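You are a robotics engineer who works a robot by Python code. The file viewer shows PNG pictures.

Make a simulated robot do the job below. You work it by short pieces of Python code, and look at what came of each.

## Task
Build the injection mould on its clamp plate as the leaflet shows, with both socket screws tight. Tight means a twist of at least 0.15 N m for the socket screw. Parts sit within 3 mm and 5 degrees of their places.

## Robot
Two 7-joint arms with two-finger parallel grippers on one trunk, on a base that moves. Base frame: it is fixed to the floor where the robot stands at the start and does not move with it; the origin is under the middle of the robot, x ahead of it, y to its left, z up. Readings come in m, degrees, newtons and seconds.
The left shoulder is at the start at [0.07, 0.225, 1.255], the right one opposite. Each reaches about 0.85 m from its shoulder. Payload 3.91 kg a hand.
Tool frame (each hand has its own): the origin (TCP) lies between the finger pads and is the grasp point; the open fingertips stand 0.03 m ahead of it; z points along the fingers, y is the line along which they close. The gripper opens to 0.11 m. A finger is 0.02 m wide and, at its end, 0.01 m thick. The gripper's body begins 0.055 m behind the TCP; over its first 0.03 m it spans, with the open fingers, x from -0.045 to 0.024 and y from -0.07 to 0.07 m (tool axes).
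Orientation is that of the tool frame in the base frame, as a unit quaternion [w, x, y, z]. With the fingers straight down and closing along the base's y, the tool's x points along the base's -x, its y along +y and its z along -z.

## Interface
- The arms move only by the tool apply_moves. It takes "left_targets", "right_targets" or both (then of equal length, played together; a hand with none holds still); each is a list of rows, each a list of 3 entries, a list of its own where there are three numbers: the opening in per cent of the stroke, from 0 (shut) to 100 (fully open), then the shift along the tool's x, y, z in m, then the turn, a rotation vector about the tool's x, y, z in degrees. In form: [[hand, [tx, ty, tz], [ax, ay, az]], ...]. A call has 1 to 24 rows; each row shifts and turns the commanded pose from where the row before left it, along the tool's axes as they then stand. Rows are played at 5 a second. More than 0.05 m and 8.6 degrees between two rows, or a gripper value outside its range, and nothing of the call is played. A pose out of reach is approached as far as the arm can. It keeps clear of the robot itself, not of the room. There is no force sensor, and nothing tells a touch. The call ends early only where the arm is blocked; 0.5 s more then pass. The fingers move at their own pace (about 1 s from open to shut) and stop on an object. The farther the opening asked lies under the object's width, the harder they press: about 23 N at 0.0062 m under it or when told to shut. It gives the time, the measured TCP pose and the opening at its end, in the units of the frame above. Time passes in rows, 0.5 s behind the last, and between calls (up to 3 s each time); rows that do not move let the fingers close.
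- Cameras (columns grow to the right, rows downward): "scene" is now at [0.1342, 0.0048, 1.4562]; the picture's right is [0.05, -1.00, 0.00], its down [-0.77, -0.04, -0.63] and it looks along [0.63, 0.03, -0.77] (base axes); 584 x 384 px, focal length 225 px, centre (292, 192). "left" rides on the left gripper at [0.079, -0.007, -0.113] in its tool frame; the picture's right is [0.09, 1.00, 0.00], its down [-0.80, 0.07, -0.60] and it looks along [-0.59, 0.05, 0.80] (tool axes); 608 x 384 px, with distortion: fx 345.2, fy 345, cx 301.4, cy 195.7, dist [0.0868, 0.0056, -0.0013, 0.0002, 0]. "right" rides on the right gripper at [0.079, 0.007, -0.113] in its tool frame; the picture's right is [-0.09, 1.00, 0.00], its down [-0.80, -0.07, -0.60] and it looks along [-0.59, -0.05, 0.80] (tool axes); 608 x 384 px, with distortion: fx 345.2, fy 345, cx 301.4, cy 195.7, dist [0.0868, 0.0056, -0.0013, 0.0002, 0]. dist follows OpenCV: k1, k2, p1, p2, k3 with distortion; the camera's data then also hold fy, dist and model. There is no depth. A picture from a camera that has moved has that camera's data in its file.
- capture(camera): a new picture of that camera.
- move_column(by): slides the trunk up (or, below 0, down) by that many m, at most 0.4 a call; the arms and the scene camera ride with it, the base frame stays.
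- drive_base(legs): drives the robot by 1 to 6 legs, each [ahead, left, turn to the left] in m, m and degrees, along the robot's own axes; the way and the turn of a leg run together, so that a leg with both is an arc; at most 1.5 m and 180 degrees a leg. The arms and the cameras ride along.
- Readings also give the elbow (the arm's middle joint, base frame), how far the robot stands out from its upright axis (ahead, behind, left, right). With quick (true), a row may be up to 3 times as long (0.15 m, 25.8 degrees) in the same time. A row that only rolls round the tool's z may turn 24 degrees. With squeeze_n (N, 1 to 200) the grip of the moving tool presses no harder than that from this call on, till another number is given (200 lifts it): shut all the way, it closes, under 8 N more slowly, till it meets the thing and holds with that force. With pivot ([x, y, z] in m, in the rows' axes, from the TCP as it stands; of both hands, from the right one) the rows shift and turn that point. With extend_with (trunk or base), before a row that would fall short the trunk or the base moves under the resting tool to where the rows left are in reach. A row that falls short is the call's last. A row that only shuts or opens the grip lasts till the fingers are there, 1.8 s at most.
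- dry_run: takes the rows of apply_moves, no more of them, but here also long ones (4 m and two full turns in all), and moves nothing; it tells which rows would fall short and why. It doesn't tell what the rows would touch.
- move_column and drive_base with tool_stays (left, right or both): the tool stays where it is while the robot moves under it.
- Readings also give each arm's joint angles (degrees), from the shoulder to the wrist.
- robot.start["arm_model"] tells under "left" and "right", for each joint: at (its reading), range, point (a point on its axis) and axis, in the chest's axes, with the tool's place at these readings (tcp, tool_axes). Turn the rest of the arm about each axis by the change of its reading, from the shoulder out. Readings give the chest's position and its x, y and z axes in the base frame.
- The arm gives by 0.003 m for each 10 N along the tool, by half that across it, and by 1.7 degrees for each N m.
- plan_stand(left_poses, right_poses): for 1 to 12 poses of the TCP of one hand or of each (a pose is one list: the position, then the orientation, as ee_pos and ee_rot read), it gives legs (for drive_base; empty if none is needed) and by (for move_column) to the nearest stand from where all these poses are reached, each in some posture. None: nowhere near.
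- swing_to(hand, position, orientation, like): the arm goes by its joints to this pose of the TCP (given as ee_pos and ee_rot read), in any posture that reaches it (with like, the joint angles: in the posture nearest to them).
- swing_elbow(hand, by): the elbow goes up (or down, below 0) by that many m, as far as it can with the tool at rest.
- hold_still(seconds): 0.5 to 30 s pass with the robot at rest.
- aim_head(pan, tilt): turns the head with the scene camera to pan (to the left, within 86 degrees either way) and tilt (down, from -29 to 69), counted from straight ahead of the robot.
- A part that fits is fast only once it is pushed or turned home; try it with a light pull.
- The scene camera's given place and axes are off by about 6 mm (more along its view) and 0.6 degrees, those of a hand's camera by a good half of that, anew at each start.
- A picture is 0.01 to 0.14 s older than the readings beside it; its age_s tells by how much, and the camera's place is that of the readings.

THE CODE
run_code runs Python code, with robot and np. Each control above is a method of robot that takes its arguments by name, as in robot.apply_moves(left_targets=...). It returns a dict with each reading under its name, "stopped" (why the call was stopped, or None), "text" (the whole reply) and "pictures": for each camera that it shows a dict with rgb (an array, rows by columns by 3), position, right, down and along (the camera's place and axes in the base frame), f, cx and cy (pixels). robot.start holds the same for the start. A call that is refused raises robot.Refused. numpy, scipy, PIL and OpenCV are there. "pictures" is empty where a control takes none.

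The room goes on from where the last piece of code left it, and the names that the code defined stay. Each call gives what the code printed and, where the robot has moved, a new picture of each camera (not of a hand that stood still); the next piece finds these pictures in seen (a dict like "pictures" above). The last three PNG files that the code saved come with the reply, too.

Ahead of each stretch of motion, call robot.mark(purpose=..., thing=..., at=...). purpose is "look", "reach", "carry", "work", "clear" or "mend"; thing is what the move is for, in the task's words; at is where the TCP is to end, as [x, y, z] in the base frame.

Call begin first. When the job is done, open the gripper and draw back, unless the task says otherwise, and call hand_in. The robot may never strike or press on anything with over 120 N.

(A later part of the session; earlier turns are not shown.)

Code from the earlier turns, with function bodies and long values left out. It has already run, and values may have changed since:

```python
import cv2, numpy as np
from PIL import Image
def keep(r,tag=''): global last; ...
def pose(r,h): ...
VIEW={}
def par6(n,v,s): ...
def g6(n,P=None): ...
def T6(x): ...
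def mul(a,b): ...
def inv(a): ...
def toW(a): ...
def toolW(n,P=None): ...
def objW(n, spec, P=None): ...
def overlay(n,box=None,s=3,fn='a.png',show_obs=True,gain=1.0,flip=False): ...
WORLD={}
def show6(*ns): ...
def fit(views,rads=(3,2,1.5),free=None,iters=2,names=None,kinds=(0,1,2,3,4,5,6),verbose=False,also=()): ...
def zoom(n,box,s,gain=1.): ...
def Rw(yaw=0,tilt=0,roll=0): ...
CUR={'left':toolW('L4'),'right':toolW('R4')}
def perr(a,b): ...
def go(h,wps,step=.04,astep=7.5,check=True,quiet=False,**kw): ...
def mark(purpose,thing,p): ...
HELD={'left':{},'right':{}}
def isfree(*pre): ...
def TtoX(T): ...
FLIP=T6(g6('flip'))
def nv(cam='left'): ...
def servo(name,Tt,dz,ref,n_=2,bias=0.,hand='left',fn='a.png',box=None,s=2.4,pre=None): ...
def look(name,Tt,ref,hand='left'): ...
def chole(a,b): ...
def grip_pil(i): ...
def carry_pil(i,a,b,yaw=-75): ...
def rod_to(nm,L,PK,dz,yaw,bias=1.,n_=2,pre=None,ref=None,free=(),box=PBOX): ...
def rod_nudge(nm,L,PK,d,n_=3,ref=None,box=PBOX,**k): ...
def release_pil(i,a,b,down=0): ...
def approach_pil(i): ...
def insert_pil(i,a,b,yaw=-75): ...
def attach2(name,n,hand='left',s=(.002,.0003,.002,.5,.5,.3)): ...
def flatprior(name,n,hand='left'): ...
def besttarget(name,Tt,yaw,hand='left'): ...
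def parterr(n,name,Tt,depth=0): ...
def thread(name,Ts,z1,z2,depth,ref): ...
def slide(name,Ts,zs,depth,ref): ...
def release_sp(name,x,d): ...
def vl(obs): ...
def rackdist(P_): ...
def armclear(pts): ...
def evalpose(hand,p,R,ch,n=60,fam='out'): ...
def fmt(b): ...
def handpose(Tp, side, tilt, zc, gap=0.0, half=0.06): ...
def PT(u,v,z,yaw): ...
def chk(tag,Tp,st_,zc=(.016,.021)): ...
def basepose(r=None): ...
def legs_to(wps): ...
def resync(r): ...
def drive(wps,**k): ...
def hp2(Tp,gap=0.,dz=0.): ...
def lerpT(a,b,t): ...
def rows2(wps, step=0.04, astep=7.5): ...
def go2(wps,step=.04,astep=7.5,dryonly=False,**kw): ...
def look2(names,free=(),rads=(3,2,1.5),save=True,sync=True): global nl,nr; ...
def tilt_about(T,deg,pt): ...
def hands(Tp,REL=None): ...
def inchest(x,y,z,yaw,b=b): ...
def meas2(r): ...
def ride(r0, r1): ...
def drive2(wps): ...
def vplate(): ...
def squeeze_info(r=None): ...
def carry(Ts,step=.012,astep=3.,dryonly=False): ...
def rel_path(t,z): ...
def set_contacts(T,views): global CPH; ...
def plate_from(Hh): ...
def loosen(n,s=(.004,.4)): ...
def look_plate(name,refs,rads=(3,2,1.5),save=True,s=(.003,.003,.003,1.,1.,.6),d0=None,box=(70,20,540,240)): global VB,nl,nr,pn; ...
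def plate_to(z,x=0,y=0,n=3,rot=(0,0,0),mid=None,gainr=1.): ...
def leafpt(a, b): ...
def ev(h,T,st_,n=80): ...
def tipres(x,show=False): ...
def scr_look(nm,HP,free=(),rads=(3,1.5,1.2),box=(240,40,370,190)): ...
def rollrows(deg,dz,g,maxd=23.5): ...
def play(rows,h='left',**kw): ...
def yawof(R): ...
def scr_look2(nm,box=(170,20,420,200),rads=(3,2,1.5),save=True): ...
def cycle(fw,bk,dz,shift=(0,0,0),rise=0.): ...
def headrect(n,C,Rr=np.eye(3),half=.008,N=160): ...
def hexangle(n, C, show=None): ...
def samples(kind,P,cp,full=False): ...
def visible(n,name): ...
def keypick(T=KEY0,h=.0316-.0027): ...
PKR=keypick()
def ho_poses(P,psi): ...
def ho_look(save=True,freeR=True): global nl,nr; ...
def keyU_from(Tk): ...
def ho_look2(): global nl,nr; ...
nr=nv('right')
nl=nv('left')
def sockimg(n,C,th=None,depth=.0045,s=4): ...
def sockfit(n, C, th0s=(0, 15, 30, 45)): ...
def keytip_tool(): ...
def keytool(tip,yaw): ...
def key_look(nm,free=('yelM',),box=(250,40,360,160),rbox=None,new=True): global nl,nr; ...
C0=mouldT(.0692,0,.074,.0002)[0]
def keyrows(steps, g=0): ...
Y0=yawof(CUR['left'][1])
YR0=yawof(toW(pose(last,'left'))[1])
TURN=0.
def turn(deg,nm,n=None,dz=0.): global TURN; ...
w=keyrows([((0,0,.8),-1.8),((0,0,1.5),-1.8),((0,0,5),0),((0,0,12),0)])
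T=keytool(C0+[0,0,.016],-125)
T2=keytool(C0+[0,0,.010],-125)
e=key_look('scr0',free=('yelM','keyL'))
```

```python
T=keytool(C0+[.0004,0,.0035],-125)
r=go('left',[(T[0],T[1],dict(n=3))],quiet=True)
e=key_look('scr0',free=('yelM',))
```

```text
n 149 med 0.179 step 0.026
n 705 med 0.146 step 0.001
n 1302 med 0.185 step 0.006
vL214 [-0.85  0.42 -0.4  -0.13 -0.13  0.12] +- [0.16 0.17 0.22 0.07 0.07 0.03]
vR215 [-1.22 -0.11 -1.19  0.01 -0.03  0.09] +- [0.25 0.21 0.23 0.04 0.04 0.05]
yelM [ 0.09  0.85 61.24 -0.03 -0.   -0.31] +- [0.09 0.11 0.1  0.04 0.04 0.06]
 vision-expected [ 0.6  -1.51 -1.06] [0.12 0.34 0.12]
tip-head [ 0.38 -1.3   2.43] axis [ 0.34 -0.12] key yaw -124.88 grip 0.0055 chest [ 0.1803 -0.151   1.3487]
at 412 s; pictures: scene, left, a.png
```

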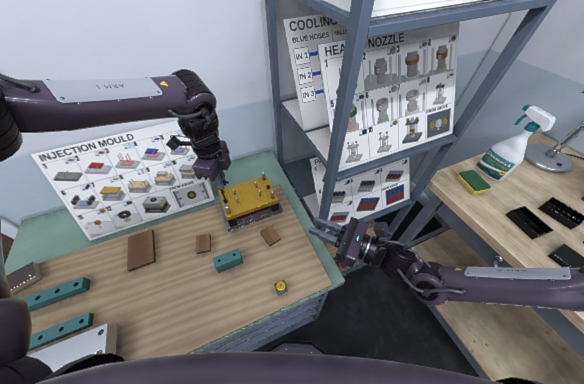

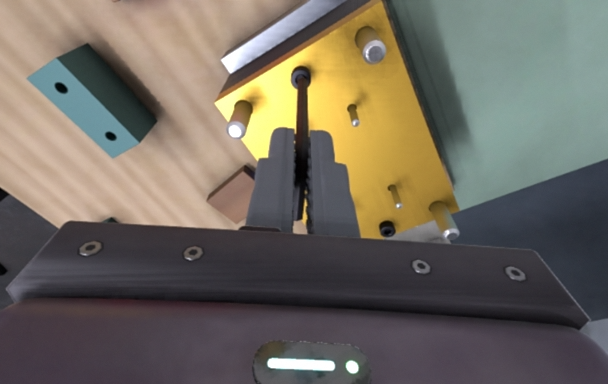

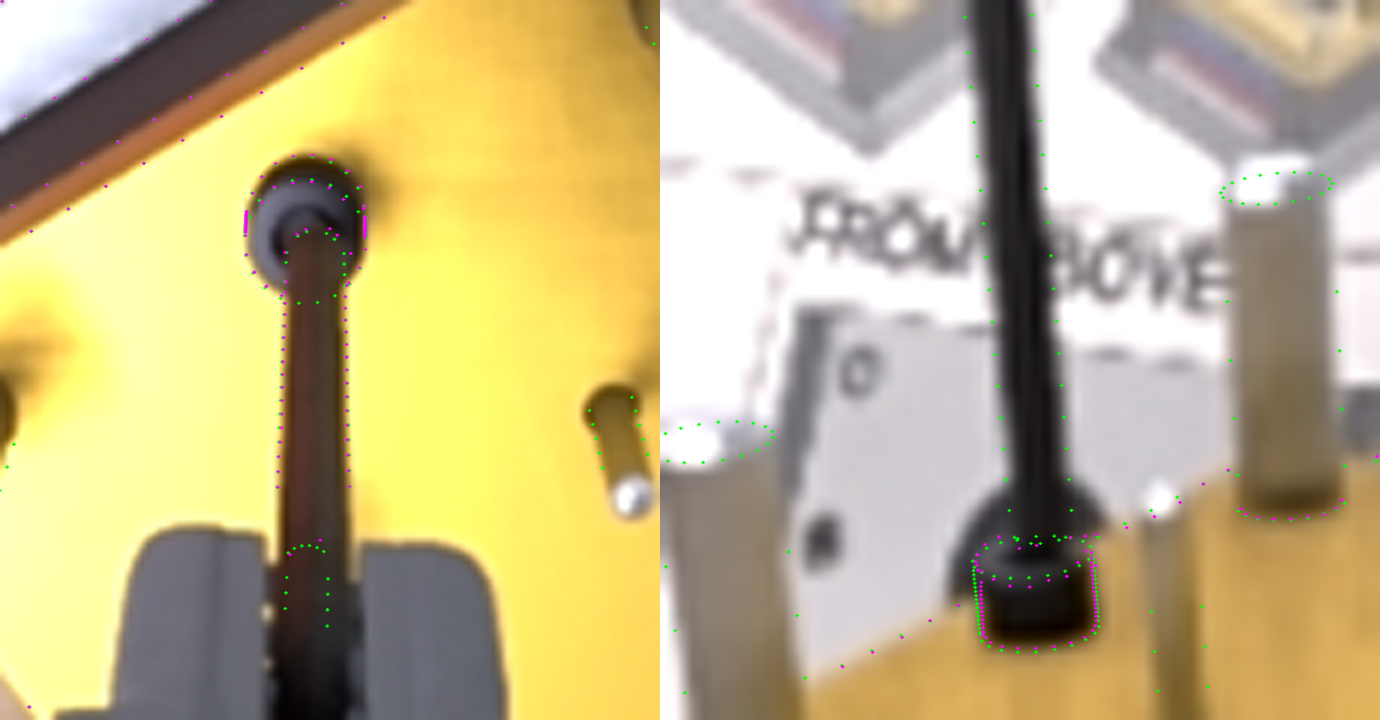

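```python
r=go('left',keyrows([((-.3,1.3,-.3),0),((0,0,-1.5),0),((0,0,-1.5),-3),((0,0,-.5),3)]),astep=8.5,quiet=True)
e=key_look('scr0',free=('yelM',))
```

```text
n 152 med 0.134 step 0.085
n 706 med 0.149 step 0.001
n 1298 med 0.178 step 0.013
vL216 [ 0.2   0.6   0.71 -0.18 -0.18  0.17] +- [0.16 0.17 0.22 0.07 0.07 0.03]
vR217 [-1.3  -0.13 -1.17 -0.02 -0.06  0.04] +- [0.25 0.21 0.23 0.04 0.04 0.05]
yelM [ 0.08  0.92 61.28 -0.02 -0.   -0.29] +- [0.09 0.11 0.1  0.04 0.04 0.06]
 vision-expected [-0.68  1.78  2.08] [-0.24 -0.08  0.1 ]
tip-head [-0.46  1.37  0.69] axis [0.26 0.12] key yaw -124.78 grip 0.0055 chest [ 0.179  -0.1512  1.3478]
at 413 s; pictures: scene, left, a.png
```

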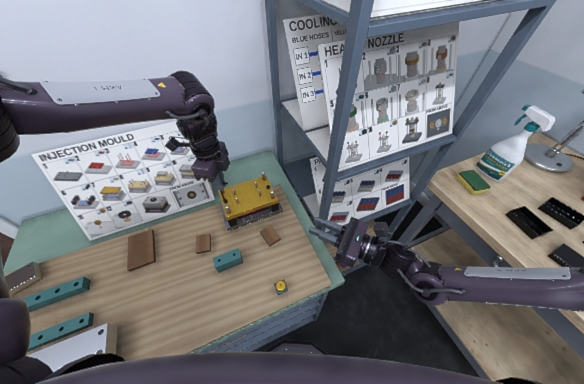

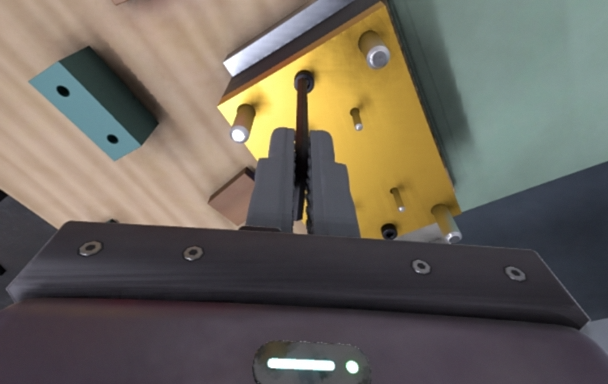

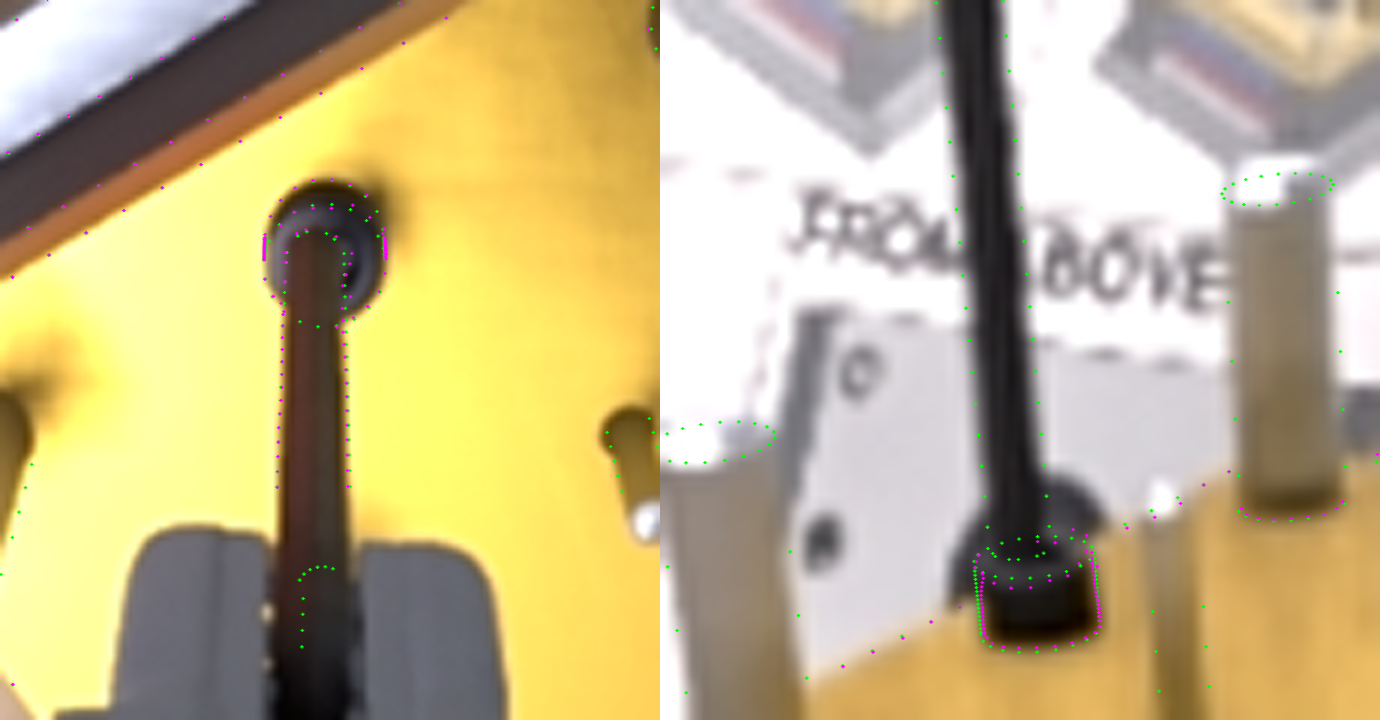

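```python
r=go('left',keyrows([((.2,-.5,.3),3),((.2,-.5,0),-3),((.1,-.4,0),-3),((0,-.2,-.3),3)]),astep=8.5,quiet=True)
e=key_look('scr0',free=('yelM',))
```

```text
n 152 med 0.203 step 0.017
n 708 med 0.15 step 0.001
n 1308 med 0.196 step 0.013
vL218 [ 0.18 -0.04 -0.65 -0.1  -0.1   0.26] +- [0.16 0.17 0.22 0.07 0.07 0.03]
vR219 [-1.12 -0.24 -1.23 -0.02 -0.04  0.04] +- [0.25 0.21 0.23 0.04 0.04 0.05]
yelM [ 0.1   0.96 61.24 -0.02 -0.   -0.25] +- [0.09 0.11 0.1  0.04 0.04 0.06]
 vision-expected [-0.78 -0.32 -0.14] [ 0.38 -0.04  0.47]
tip-head [-0.73  0.15  0.59] axis [ 0.22 -0.26] key yaw -124.32 grip 0.0055 chest [ 0.1793 -0.1514  1.3478]
at 414 s; pictures: scene, a.png
```

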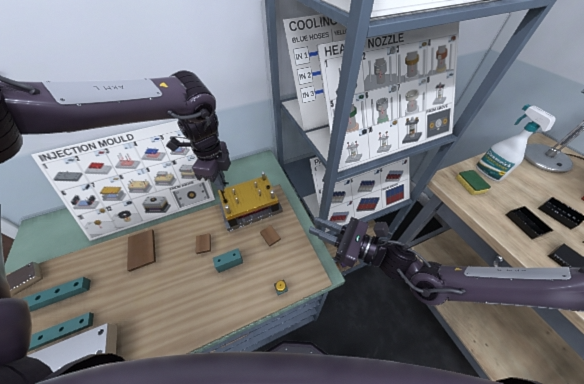

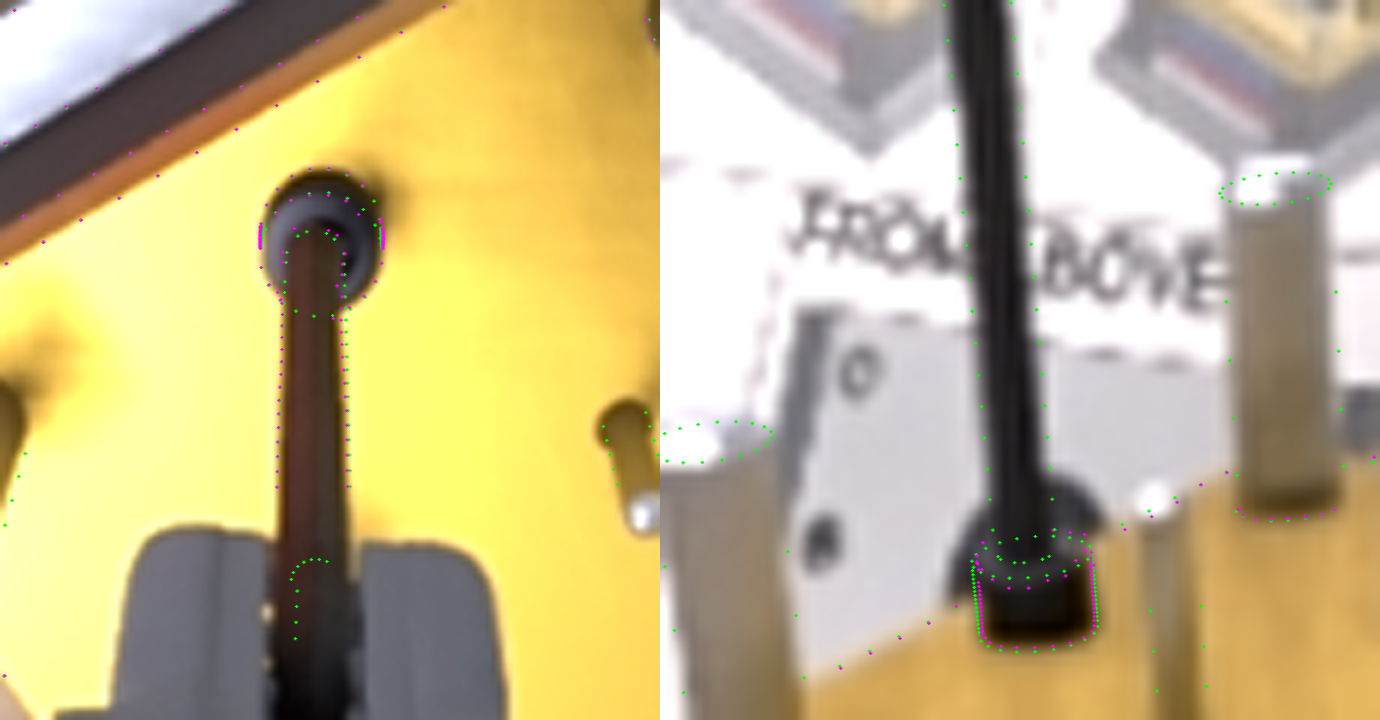

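```python
r=go('left',keyrows([((.4,-.1,.3),3),((.4,-.1,0),-3),((.3,0,0),-3),((0,0,-.4),3)]),astep=8.5,quiet=True)
e=key_look('scr0',free=('yelM',))
```

```text
n 152 med 0.234 step 0.008
n 706 med 0.148 step 0.0
n 1304 med 0.191 step 0.012
vL220 [ 0.4   0.7   0.29 -0.26 -0.09  0.25] +- [0.16 0.17 0.22 0.07 0.07 0.03]
vR221 [-1.11 -0.29 -1.22  0.   -0.07  0.05] +- [0.25 0.21 0.23 0.04 0.04 0.05]
yelM [ 0.1   0.94 61.24 -0.02 -0.01 -0.28] +- [0.09 0.11 0.1  0.04 0.04 0.06]
 vision-expected [ 0.14 -0.13 -0.41] [-0.09  0.08 -0.3 ]
tip-head [ 0.41 -0.34  0.07] axis [ 0.3  -0.18] key yaw -124.62 grip 0.0055 chest [ 0.1793 -0.1513  1.3478]
at 415 s; pictures: scene, a.png
```

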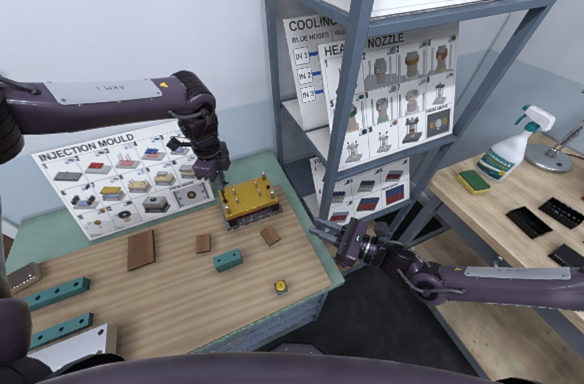

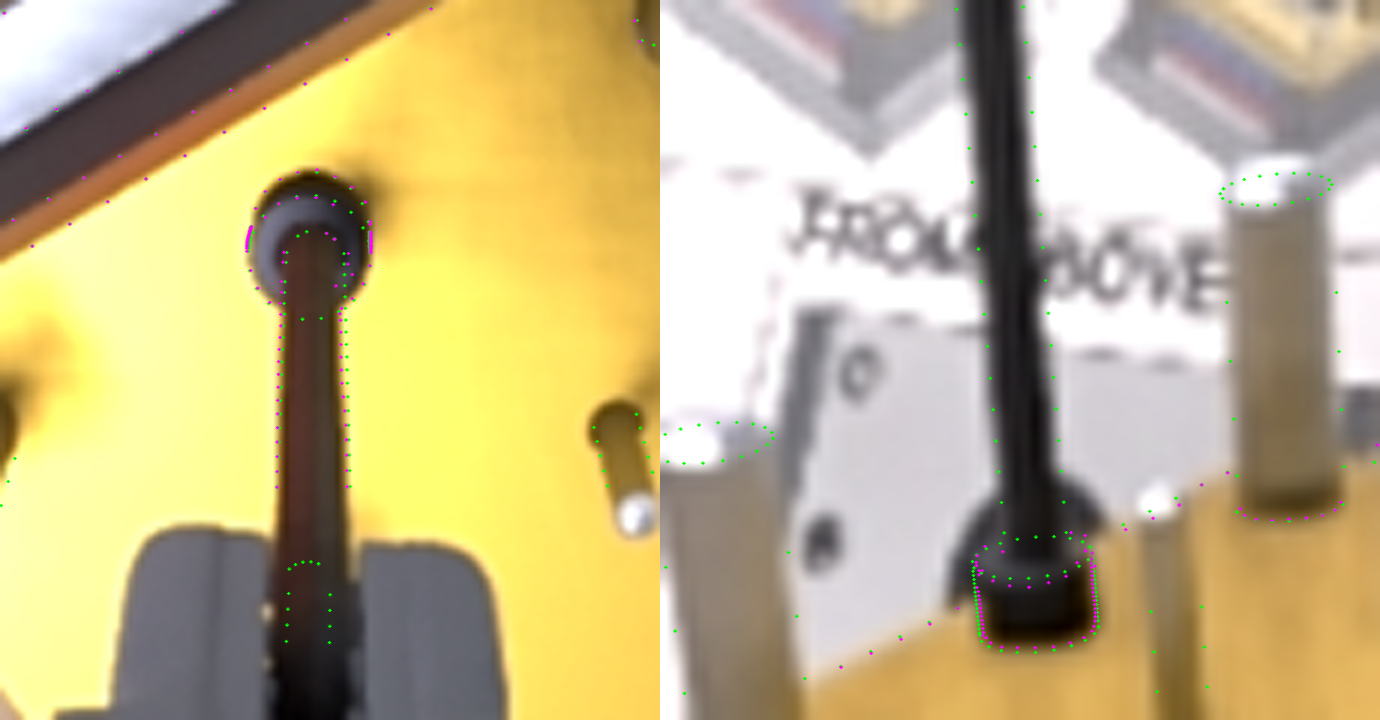

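```python
mark('work','socket screw',CUR['left'][0]-[0,0,.004])
r=go('left',keyrows([((-.2,.2,-1.5),0),((0,0,-1.5),0),((0,0,-1.5),0)]),astep=8.5,quiet=True)
e=key_look('scr0',free=('yelM','keyL'))
Y0=yawof(CUR['left'][1]);YR0=yawof(toW(pose(last,'left'))[1]);TURN=0.
if e[2]<-.0028: turn(15,'scr0')
```

```text
n 152 med 0.208 step 0.04
n 706 med 0.142 step 0.001
n 1307 med 0.178 step 0.006
vL222 [-0.3  -0.16  0.07 -0.23 -0.08  0.14] +- [0.16 0.17 0.22 0.07 0.07 0.03]
vR223 [-1.36 -0.85 -0.88  0.04 -0.03  0.03] +- [0.25 0.21 0.23 0.04 0.04 0.05]
yelM [ 0.11  0.95 61.25 -0.02 -0.   -0.28] +- [0.09 0.11 0.1  0.04 0.04 0.06]
keyL [-6.96 -0.11 -8.62 -0.01  0.05  0.07] +- [0.17 0.11 0.18 0.11 0.18 0.3 ]
 vision-expected [-0.37 -0.24  4.38] [ 0.03 -0.32 -0.18]
tip-head [ 0.05 -0.15 -0.03] axis [ 0.16 -0.3 ] key yaw -124.84 grip 0.0055 chest [ 0.1777 -0.1514  1.3474]
at 416 s; pictures: scene, a.png
```

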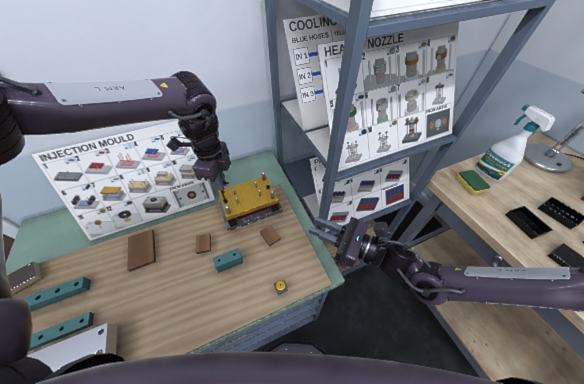

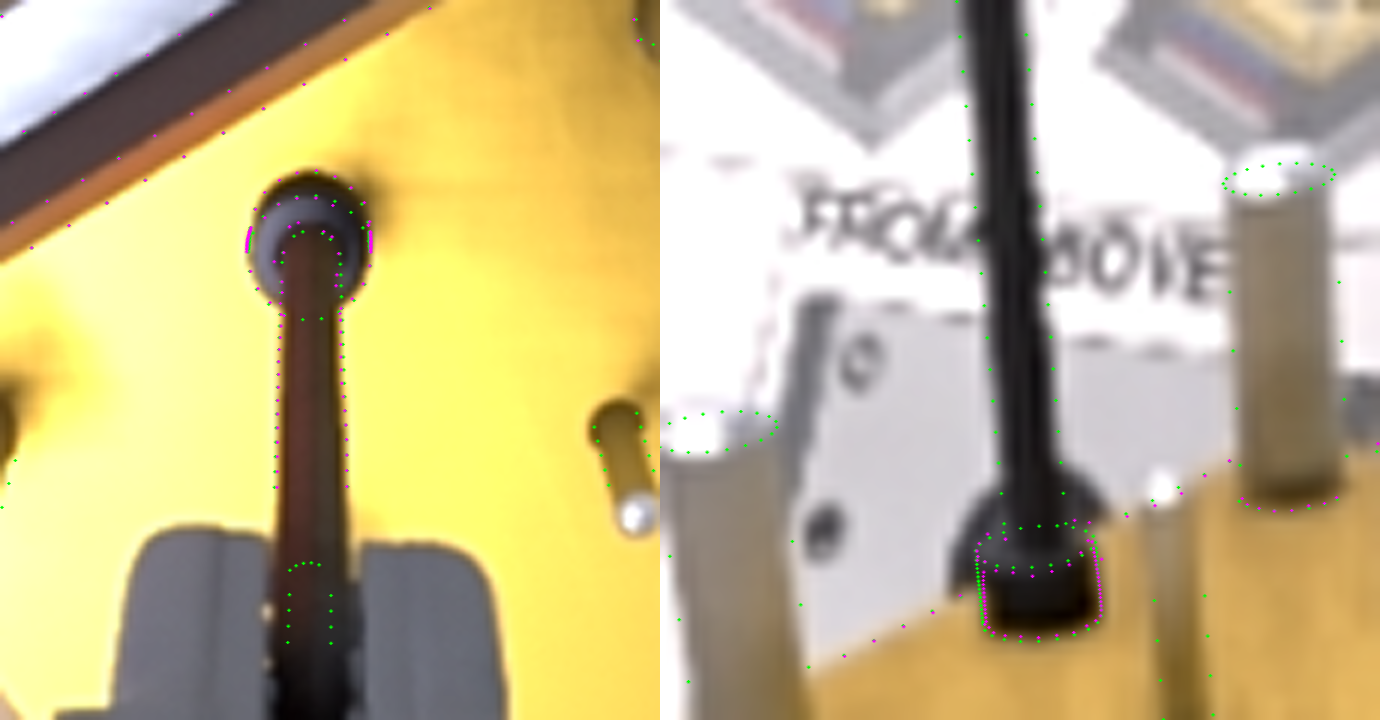

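```python
r=go('left',keyrows([((0,0,1.8),-2.5),((0,0,0),-2.5),((0,0,0),-2.5)]),astep=8.5,quiet=True)
e=key_look('scr0',free=('yelM','keyL'))
```

```text
n 144 med 0.122 step 0.008
n 709 med 0.144 step 0.001
n 1354 med 0.173 step 0.015
vL224 [ 0.15  0.46 -0.14 -0.21 -0.06  0.1 ] +- [0.14 0.15 0.21 0.05 0.06 0.03]
vR225 [-1.14 -0.97 -1.42 -0.07  0.02  0.03] +- [0.25 0.21 0.23 0.04 0.04 0.05]
yelM [ 0.1   1.02 61.28 -0.02 -0.   -0.29] +- [0.09 0.1  0.1  0.04 0.04 0.06]
keyL [-6.9  -0.03 -8.61  0.25 -0.04 -0.11] +- [0.18 0.12 0.19 0.12 0.19 0.3 ]
 vision-expected [-0.53  1.39 -5.98] [-0.53 -0.07 -0.37]
tip-head [ 0.03 -0.11 -4.25] axis [-0.09  0.43] key yaw -117.90 grip 0.0055 chest [ 0.1806 -0.1522  1.3473]
at 418 s; pictures: scene, right, left, a.png
```

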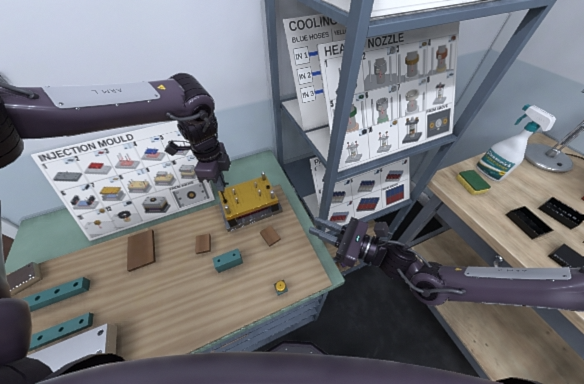

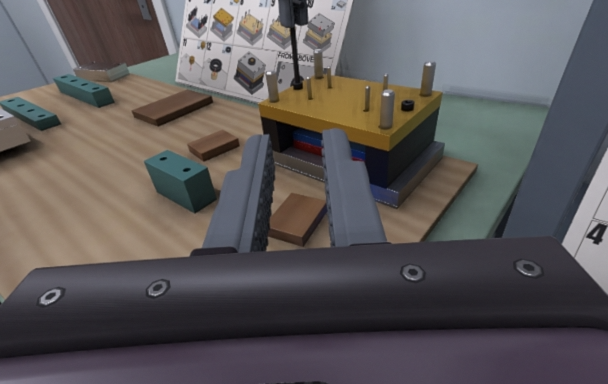

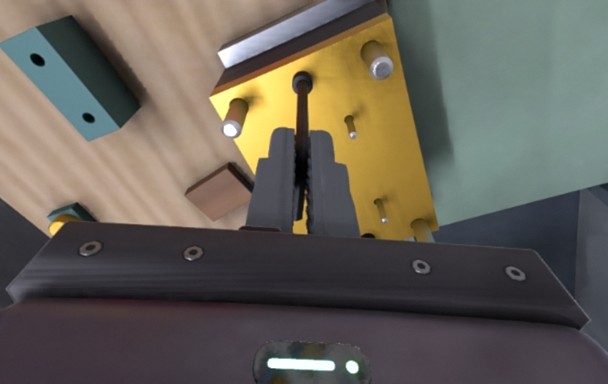

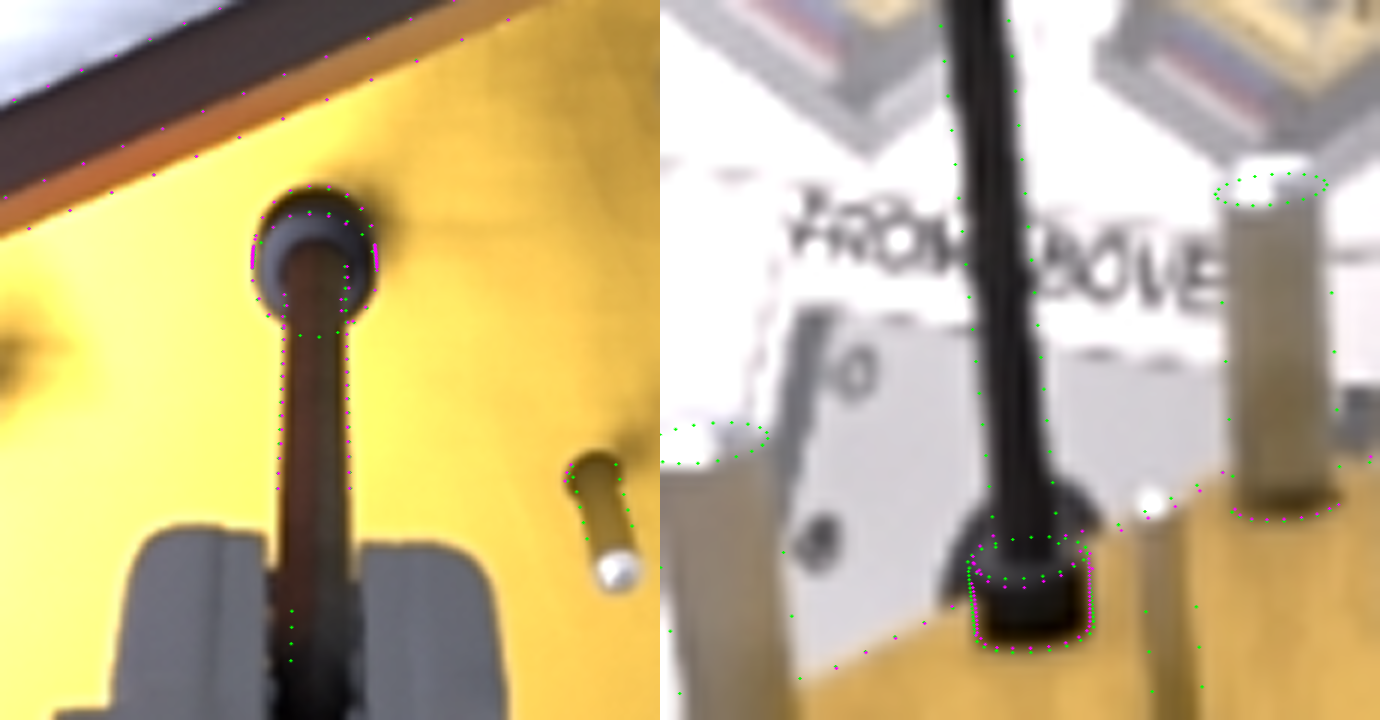

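```python
Y0=yawof(CUR['left'][1]);YR0=yawof(toW(pose(last,'left'))[1]);TURN=0.
turn(16,'scr0',dz=-.3)
Image.fromarray(np.hstack([zoom(k,(270,120,335,240),6,2.0) for k in('L224',nl)])).save('b.png')
```

```text
n 168 med 0.274 step 0.494
n 710 med 0.156 step 0.002
n 1388 med 0.193 step 0.024
vL226 [-0.04 -0.3   0.36 -0.25 -0.2   0.03] +- [0.15 0.16 0.16 0.06 0.06 0.02]
vR227 [-1.14 -0.96 -1.48 -0.05 -0.06  0.04] +- [0.25 0.21 0.23 0.04 0.04 0.05]
yelM [ 0.03  1.09 61.31 -0.02  0.01 -0.32] +- [0.08 0.08 0.1  0.04 0.04 0.06]
keyL [-6.86 -0.07 -8.62  0.43 -0.06  2.31] +- [0.24 0.14 0.25 0.15 0.29 0.93]
 vision-expected [0.8  0.15 0.58] [0.54 0.44 0.86]
tip-head [ 0.12  0.83 -3.97] axis [0.28 0.08] key yaw -130.61 grip 0.006 chest [ 0.1801 -0.1511  1.3464]
== turned 16.0  lag vision 0.86  reading 0.91  key-in-hand yaw 2.31  grip 0.0060
at 419 s; pictures: scene, right, left, a.png, b.png
```

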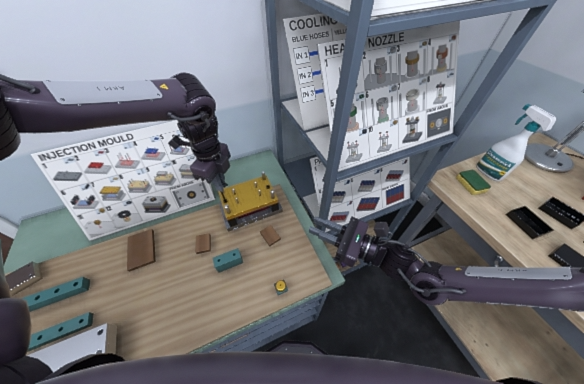

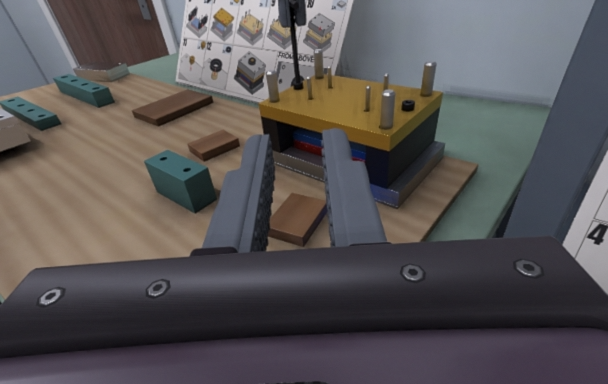

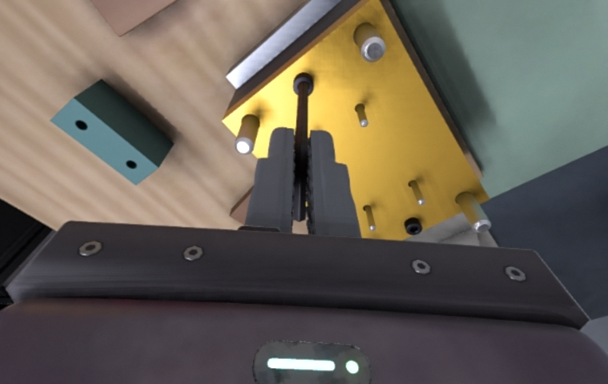

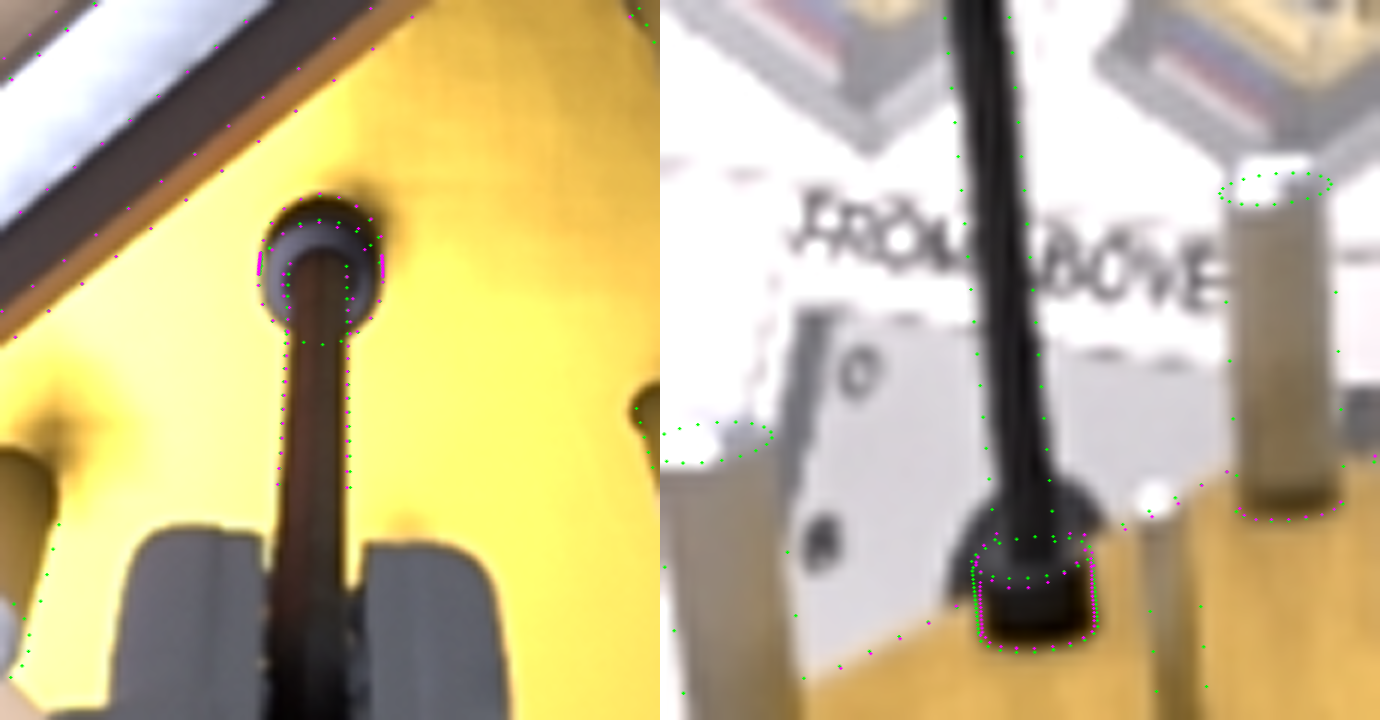

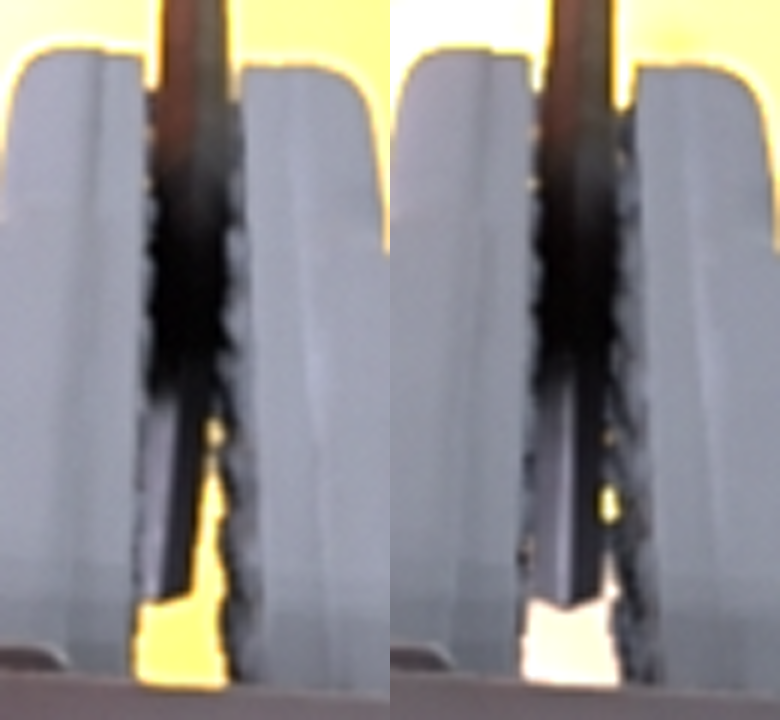

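```python
w=keyrows([((0,0,.8),-1.8),((0,0,1.5),-1.8),((0,0,5),0),((0,0,14),0)])
mark('carry','hex key',[.635,.141,1.06])
r=go('left',w,astep=8.5)
par6('keyL',[-.00688,-.00005,-.00858,.2,0,0],[.0002,.0002,.0002,.2,.2,.5])
CORE=objW('S115',WORLD['core']);CG=(CORE[0]+[0,0,.0100],Rw(108.5-180));print(CORE[0],CG[0])
for st_ in[(.177,.07,3,1.30),(.177,.11,0,1.347),(.177,.11,0,1.30),(.177,.15,-5,1.347),(.177,.15,0,1.347),(.177,.19,-8,1.347),(.177,.13,-5,1.31)]:
    a,b_=ho_poses([.64,.14,1.052],77)
    print(st_,'pick',ev('right',PKR,st_),'| core',ev('left',CG,st_),'\n     ho R',ev('right',a,st_),'| L',ev('left',b_,st_))
```

```text
t 420.6 stopped None
 left [ 0.7858 -0.1799  1.0799] grip 0.0056 q [112, 34, -126, 82, -69, 21, 32] elb [0.63 0.05 1.43] read-exp [1.45 0.86 0.76] [-0.07 -0.18 -1.09] chest [ 0.18  -0.151  1.346]
[0.8143 0.4466 0.896 ] [0.8143 0.4466 0.906 ]
(0.177, 0.07, 3, 1.3) pick m18 c0.35 q[94, -4, -126, 72, -56, 15, 95] elb[ 0.55 -0.1   1.31] | core none 
     ho R m45 c0.18 q[53, 47, -101, 98, 20, 25, -123] elb[ 0.44 -0.35  1.17] | L m22 c0.58 q[119, 15, -122, 100, -62, 24, -23] elb[0.49 0.37 1.43]
(0.177, 0.11, 0, 1.347) pick m19 c0.36 q[88, -4, -127, 68, -54, 11, 89] elb[ 0.54 -0.08  1.33] | core m4 c0.82 q[75, 11, -142, 14, -52, 45, 46] elb[0.53 0.38 1.26] 
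     ho R m44 c0.22 q[51, 44, -103, 89, 23, 34, -123] elb[ 0.42 -0.31  1.2 ] | L m24 c0.58 q[112, 11, -123, 97, -59, 19, -19] elb[0.52 0.38 1.45]
(0.177, 0.11, 0, 1.3) pick m20 c0.35 q[95, -2, -126, 75, -56, 14, 92] elb[ 0.54 -0.09  1.32] | core m17 c0.84 q[83, 16, -129, 24, -64, 33, 37] elb[0.53 0.4  1.25] 
     ho R m46 c0.21 q[53, 49, -99, 98, 17, 30, -123] elb[ 0.41 -0.33  1.17] | L m22 c0.58 q[119, 12, -121, 99, -62, 24, -18] elb[0.51 0.38 1.43]
(0.177, 0.15, -5, 1.347) pick m18 c0.36 q[80, 0, -113, 64, -65, 1, 75] elb[ 0.52 -0.09  1.29] | core m22 c0.86 q[78, 24, -119, 31, -62, 22, 40] elb[0.55 0.45 1.28] 
     ho R m46 c0.26 q[51, 43, -100, 86, 18, 40, -123] elb[ 0.39 -0.28  1.2 ] | L m23 c0.58 q[112, 12, -122, 97, -60, 18, -14] elb[0.54 0.39 1.45]
(0.177, 0.15, 0, 1.347) pick m19 c0.35 q[81, 8, -113, 71, -64, -1, 78] elb[ 0.54 -0.1   1.29] | core m11 c0.84 q[76, 8, -135, 15, -58, 39, 43] elb[0.53 0.4  1.26] 
     ho R m44 c0.24 q[50, 49, -102, 89, 23, 39, -122] elb[ 0.4  -0.29  1.21] | L m24 c0.58 q[112, 4, -122, 92, -59, 21, -16] elb[0.53 0.38 1.45]
(0.177, 0.19, -8, 1.347) pick m19 c0.37 q[81, 2, -114, 66, -64, 1, 71] elb[ 0.5  -0.08  1.29] | core m22 c0.87 q[80, 29, -116, 42, -62, 16, 46] elb[0.56 0.49 1.29] 
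     ho R m47 c0.29 q[52, 43, -99, 83, 15, 46, -124] elb[ 0.36 -0.26  1.2 ] | L m23 c0.58 q[113, 8, -123, 95, -59, 20, -9] elb[0.56 0.39 1.45]
(0.177, 0.13, -5, 1.31) pick m17 c0.37 q[93, -6, -126, 70, -56, 14, 87] elb[ 0.52 -0.08  1.31] | core m21 c0.85 q[85, 29, -123, 40, -62, 24, 42] elb[0.54 0.45 1.28] 
     ho R m48 c0.24 q[53, 44, -98, 93, 14, 35, -124] elb[ 0.39 -0.31  1.17] | L m22 c0.58 q[120, 14, -125, 102, -58, 23, -13] elb[0.53 0.38 1.45]
at 421 s; pictures: scene, left
```

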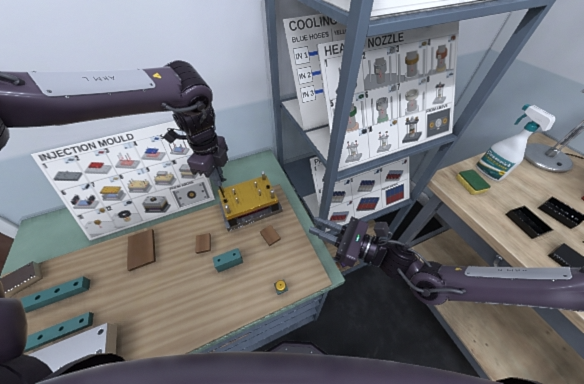

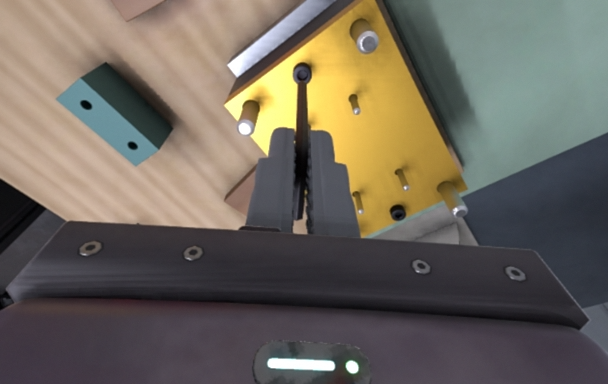

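```python
resync(last);p,R=CUR['left']
r=go('left',[(p+[-.003,0,.026],Rw(-138),dict(n=1)),(np.array([.70,-.235,1.108]),Rw(-185),{}),(np.array([.632,-.295,1.095]),Rw(-231),{})],astep=8.3)
CST=(.175,.16,-6.)
r=drive([(.166,.005,-16.5),CST])
```

```text
t 423.8 stopped None
 left [ 0.6303 -0.2954  1.0934] grip 0.0056 q [120, 17, -126, 101, -59, 23, -33] elb [ 0.6  -0.03  1.48] read-exp [-1.7  -0.37 -1.6 ] [-0.17  0.19  0.28] chest [ 0.18  -0.152  1.348]
t 426.8 stopped None
 left [0.65   0.1901 1.0932] grip 0.0056 q [120, 17, -126, 102, -59, 23, -33] elb [0.53 0.43 1.48] read-exp [0. 0. 0.] [0. 0. 0.]
 right [0.5952 0.0672 1.031 ] grip 0.0219 q [63, 56, -123, 107, 40, 21, -121] elb [ 0.35 -0.32  1.25] read-exp [0. 0. 0.] [0. 0. 0.] chest [0.177 0.16  1.347]
base [ 0.1723  0.1649 -5.3   ]
at 427 s; pictures: scene, right, left
```

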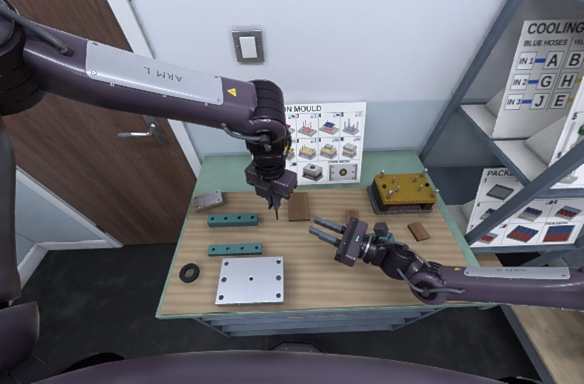

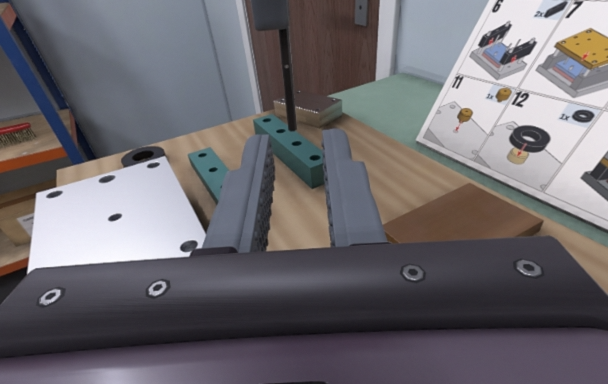

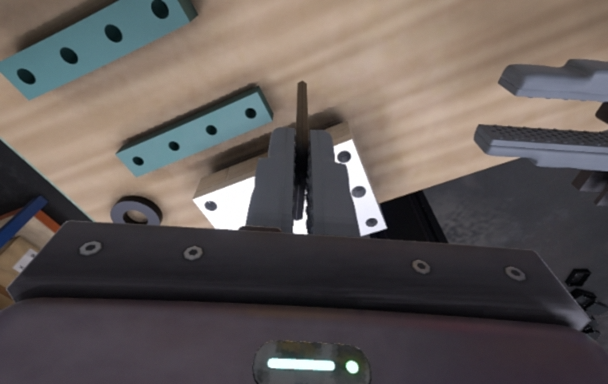

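```python
def hb_look(fit_rel=True):
    global nl,nr
    nr=nv('right');nl=nv('left');loosen(nr,(.003,.2));loosen(nl,(.003,.2))
    fit([nl],(8,6,4),isfree('v'+nl),names=['cav','hold','Hold','board'],verbose=False)
    fit([nl],(2.5,1.5),isfree('v'+nl,'keyL'),names=['key','cav','hold','Hold','board']);show6('v'+nl,'keyL')
    fit([nr],(8,6,4,2.5,1.5),isfree('v'+nr),names=['cav','hold','Hold','core']);show6('v'+nr)
    Tk=objW(nl,HELD['left']['key']);pk='keyU'+nr;par6(pk,TtoX(keyU_from(Tk)),[.001]*3+[.2,.2,.3]);VIEW[nr]['objs']['key']=('key','kfix',('flip',pk,'w'));show6(pk)
    fit([nr],(4,2.5,1.5),isfree(pk),names=['key']);show6(pk);Tk=objW(nr,VIEW[nr]['objs']['key'])
    CUR['left']=toolW(nl);CUR['right']=toolW(nr);print('key in right (flip)',np.round(TtoX(mul(inv(mul(toolW(nr),FLIP)),Tk)),4))
    Image.fromarray(np.hstack([overlay(nl,(220,20,460,245),3.2,None,gain=1.3),overlay(nr,(150,0,450,225),3.2,None,gain=1.3)])).save('a.png');return Tk
Tk=hb_look()
RK=mul(FLIP,T6([-.0575,.0003,-.028,0,0,0]));TG=mul(Tk,inv(RK));print(TG[0],perr(CUR['right'],TG))
mark('reach','hex key',TG[0])
r=go('right',[(TG[0]-TG[1][:,2]*.045,TG[1],dict(n=2)),(TG[0]-TG[1][:,2]*.016,TG[1],dict(n=2))])
Tk=hb_look()
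```

```text
n 477 med 0.234 step 0.013
n 510 med 0.24 step 0.1
vL229 [ 1.57  0.05  0.32  0.01  0.4  -0.01] +- [0.38 0.25 0.31 0.08 0.09 0.04]
keyL [-6.88 -0.11 -8.65  0.17 -0.06  0.07] +- [0.18 0.12 0.19 0.11 0.18 0.31]
n 612 med 0.282 step 0.015
vR228 [-0.32 -0.24 -1.31 -0.04  0.02 -0.04] +- [0.36 0.27 0.29 0.05 0.04 0.06]
keyUR228 [ 657.67  187.04 1085.36   -0.11    0.58  150.72] +- [0. 0. 0. 0. 0. 0.]
n 665 med 0.3 step 0.055
keyUR228 [ 656.26  187.21 1083.67    0.      0.88  150.71] +- [0.43 0.81 0.5  0.19 0.16 0.3 ]
key in right (flip) [-0.0537 -0.007  -0.1344 -0.8296 -0.2719 -0.6671]
[0.6414 0.1629 1.0264] (array([-46.72, -95.6 ,   3.95]), array([-0.1 , -0.72, -0.83]))
t 428.3 stopped None
 right [0.6342 0.1483 1.0279] grip 0.0219 q [61, 42, -117, 99, 37, 13, -118] elb [ 0.4  -0.27  1.23] read-exp [ 0.63 -0.71  1.38] [ 0.14 -0.21  0.27] chest [0.177 0.159 1.349]
n 461 med 0.247 step 0.02
n 496 med 0.244 step 0.111
vL231 [ 2.85 -0.87  0.3   0.02  0.37 -0.09] +- [0.38 0.25 0.33 0.08 0.09 0.04]
keyL [-6.89 -0.1  -8.65  0.17 -0.05  0.08] +- [0.18 0.12 0.19 0.11 0.18 0.31]
n 354 med 0.29 step 0.011
vR230 [ 0.21 -0.84 -0.97 -0.    0.14 -0.03] +- [0.31 0.27 0.32 0.07 0.05 0.06]
keyUR230 [ 657.51  185.62 1085.4    -0.05    0.55  150.68] +- [0. 0. 0. 0. 0. 0.]
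n 417 med 0.302 step 0.118
keyUR230 [ 656.56  185.51 1084.19    0.07    1.07  150.62] +- [0.21 0.45 0.17 0.18 0.11 0.3 ]
key in right (flip) [-0.0566 -0.0007 -0.0439  0.2879 -0.194  -0.1385]
at 428 s; pictures: scene, right, a.png
```

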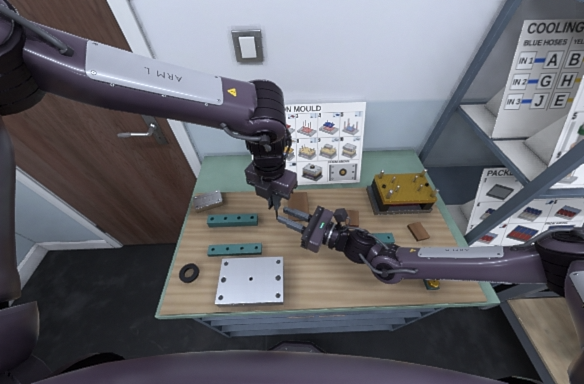

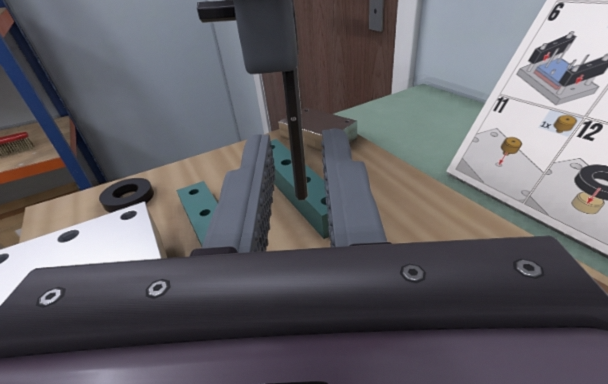

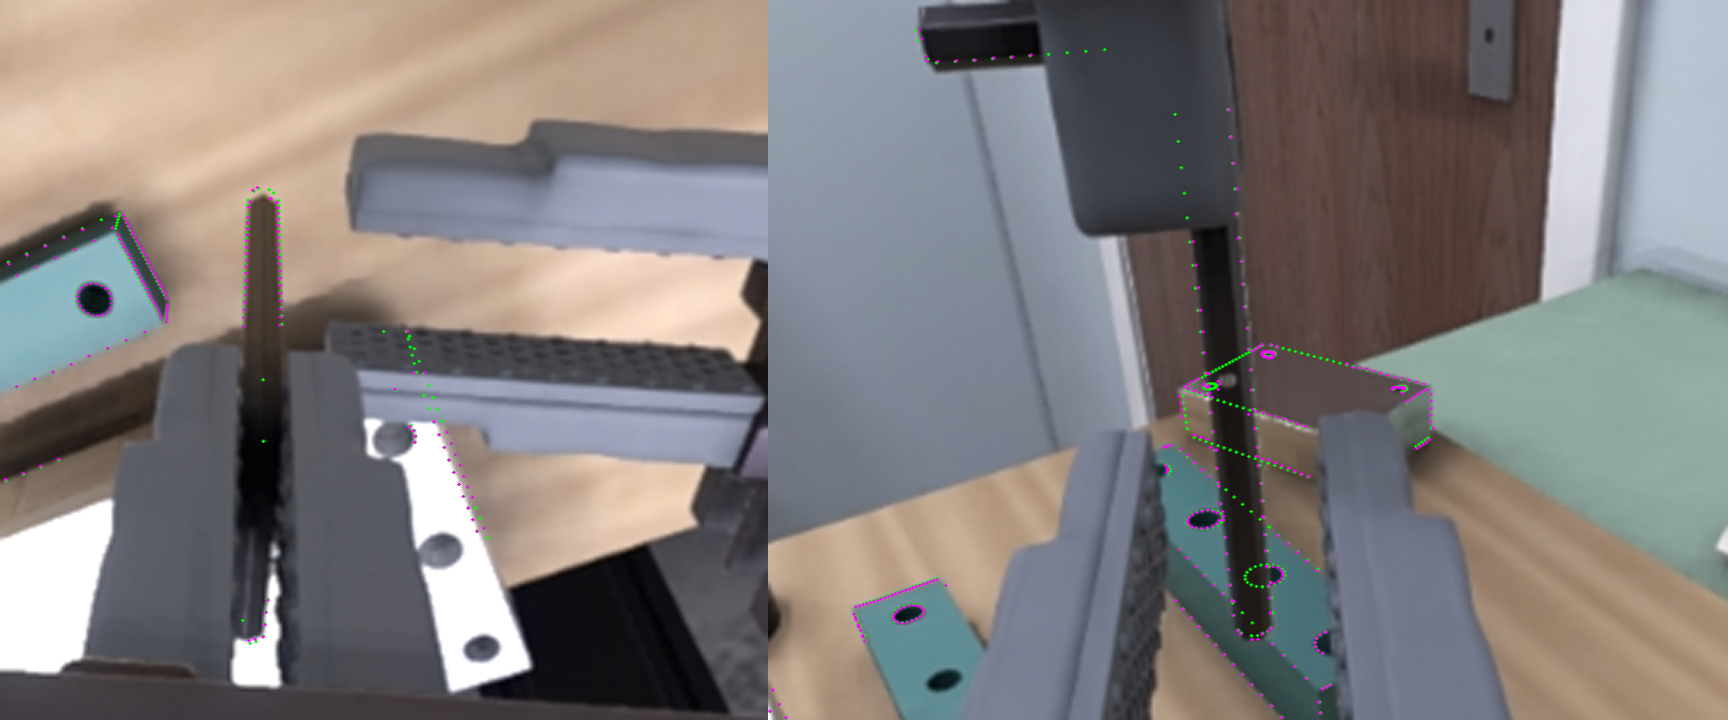

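```python
TG=mul(Tk,inv(RK));print(perr(CUR['right'],TG))
r=go('right',[(TG[0]+TG[1][:,2]*.0003,TG[1],dict(n=3,g=14))])
Tk=hb_look()
```

```text
(array([ -6.46, -14.36,   0.86]), array([ 0.11, -0.22,  0.29]))
t 429.8 stopped None
 right [0.6411 0.1655 1.0267] grip 0.0149 q [61, 39, -117, 98, 37, 10, -118] elb [ 0.41 -0.26  1.22] read-exp [-0.55  3.89 -0.23] [-0.29 -0.15 -0.17] chest [0.177 0.16  1.347]
n 465 med 0.248 step 0.021
n 485 med 0.24 step 0.022
vL233 [ 2.75 -0.86  0.42 -0.    0.36 -0.09] +- [0.39 0.26 0.33 0.08 0.09 0.04]
keyL [-6.92 -0.11 -8.65  0.2  -0.03  0.03] +- [0.18 0.12 0.19 0.11 0.18 0.31]
n 319 med 0.322 step 0.037
vR232 [ 0.43 -2.69 -0.84 -0.    0.22  0.06] +- [0.38 0.41 0.39 0.09 0.06 0.08]
keyUR232 [ 657.6   185.91 1085.52   -0.12    0.54  150.63] +- [0. 0. 0. 0. 0. 0.]
n 381 med 0.327 step 0.041
keyUR232 [ 657.59  185.5  1084.44    0.08    1.16  150.59] +- [0.19 0.43 0.14 0.18 0.11 0.3 ]
key in right (flip) [-0.0582  0.0014 -0.0281 -0.0874  0.2024 -0.2104]
at 430 s; pictures: scene, right, a.png
```

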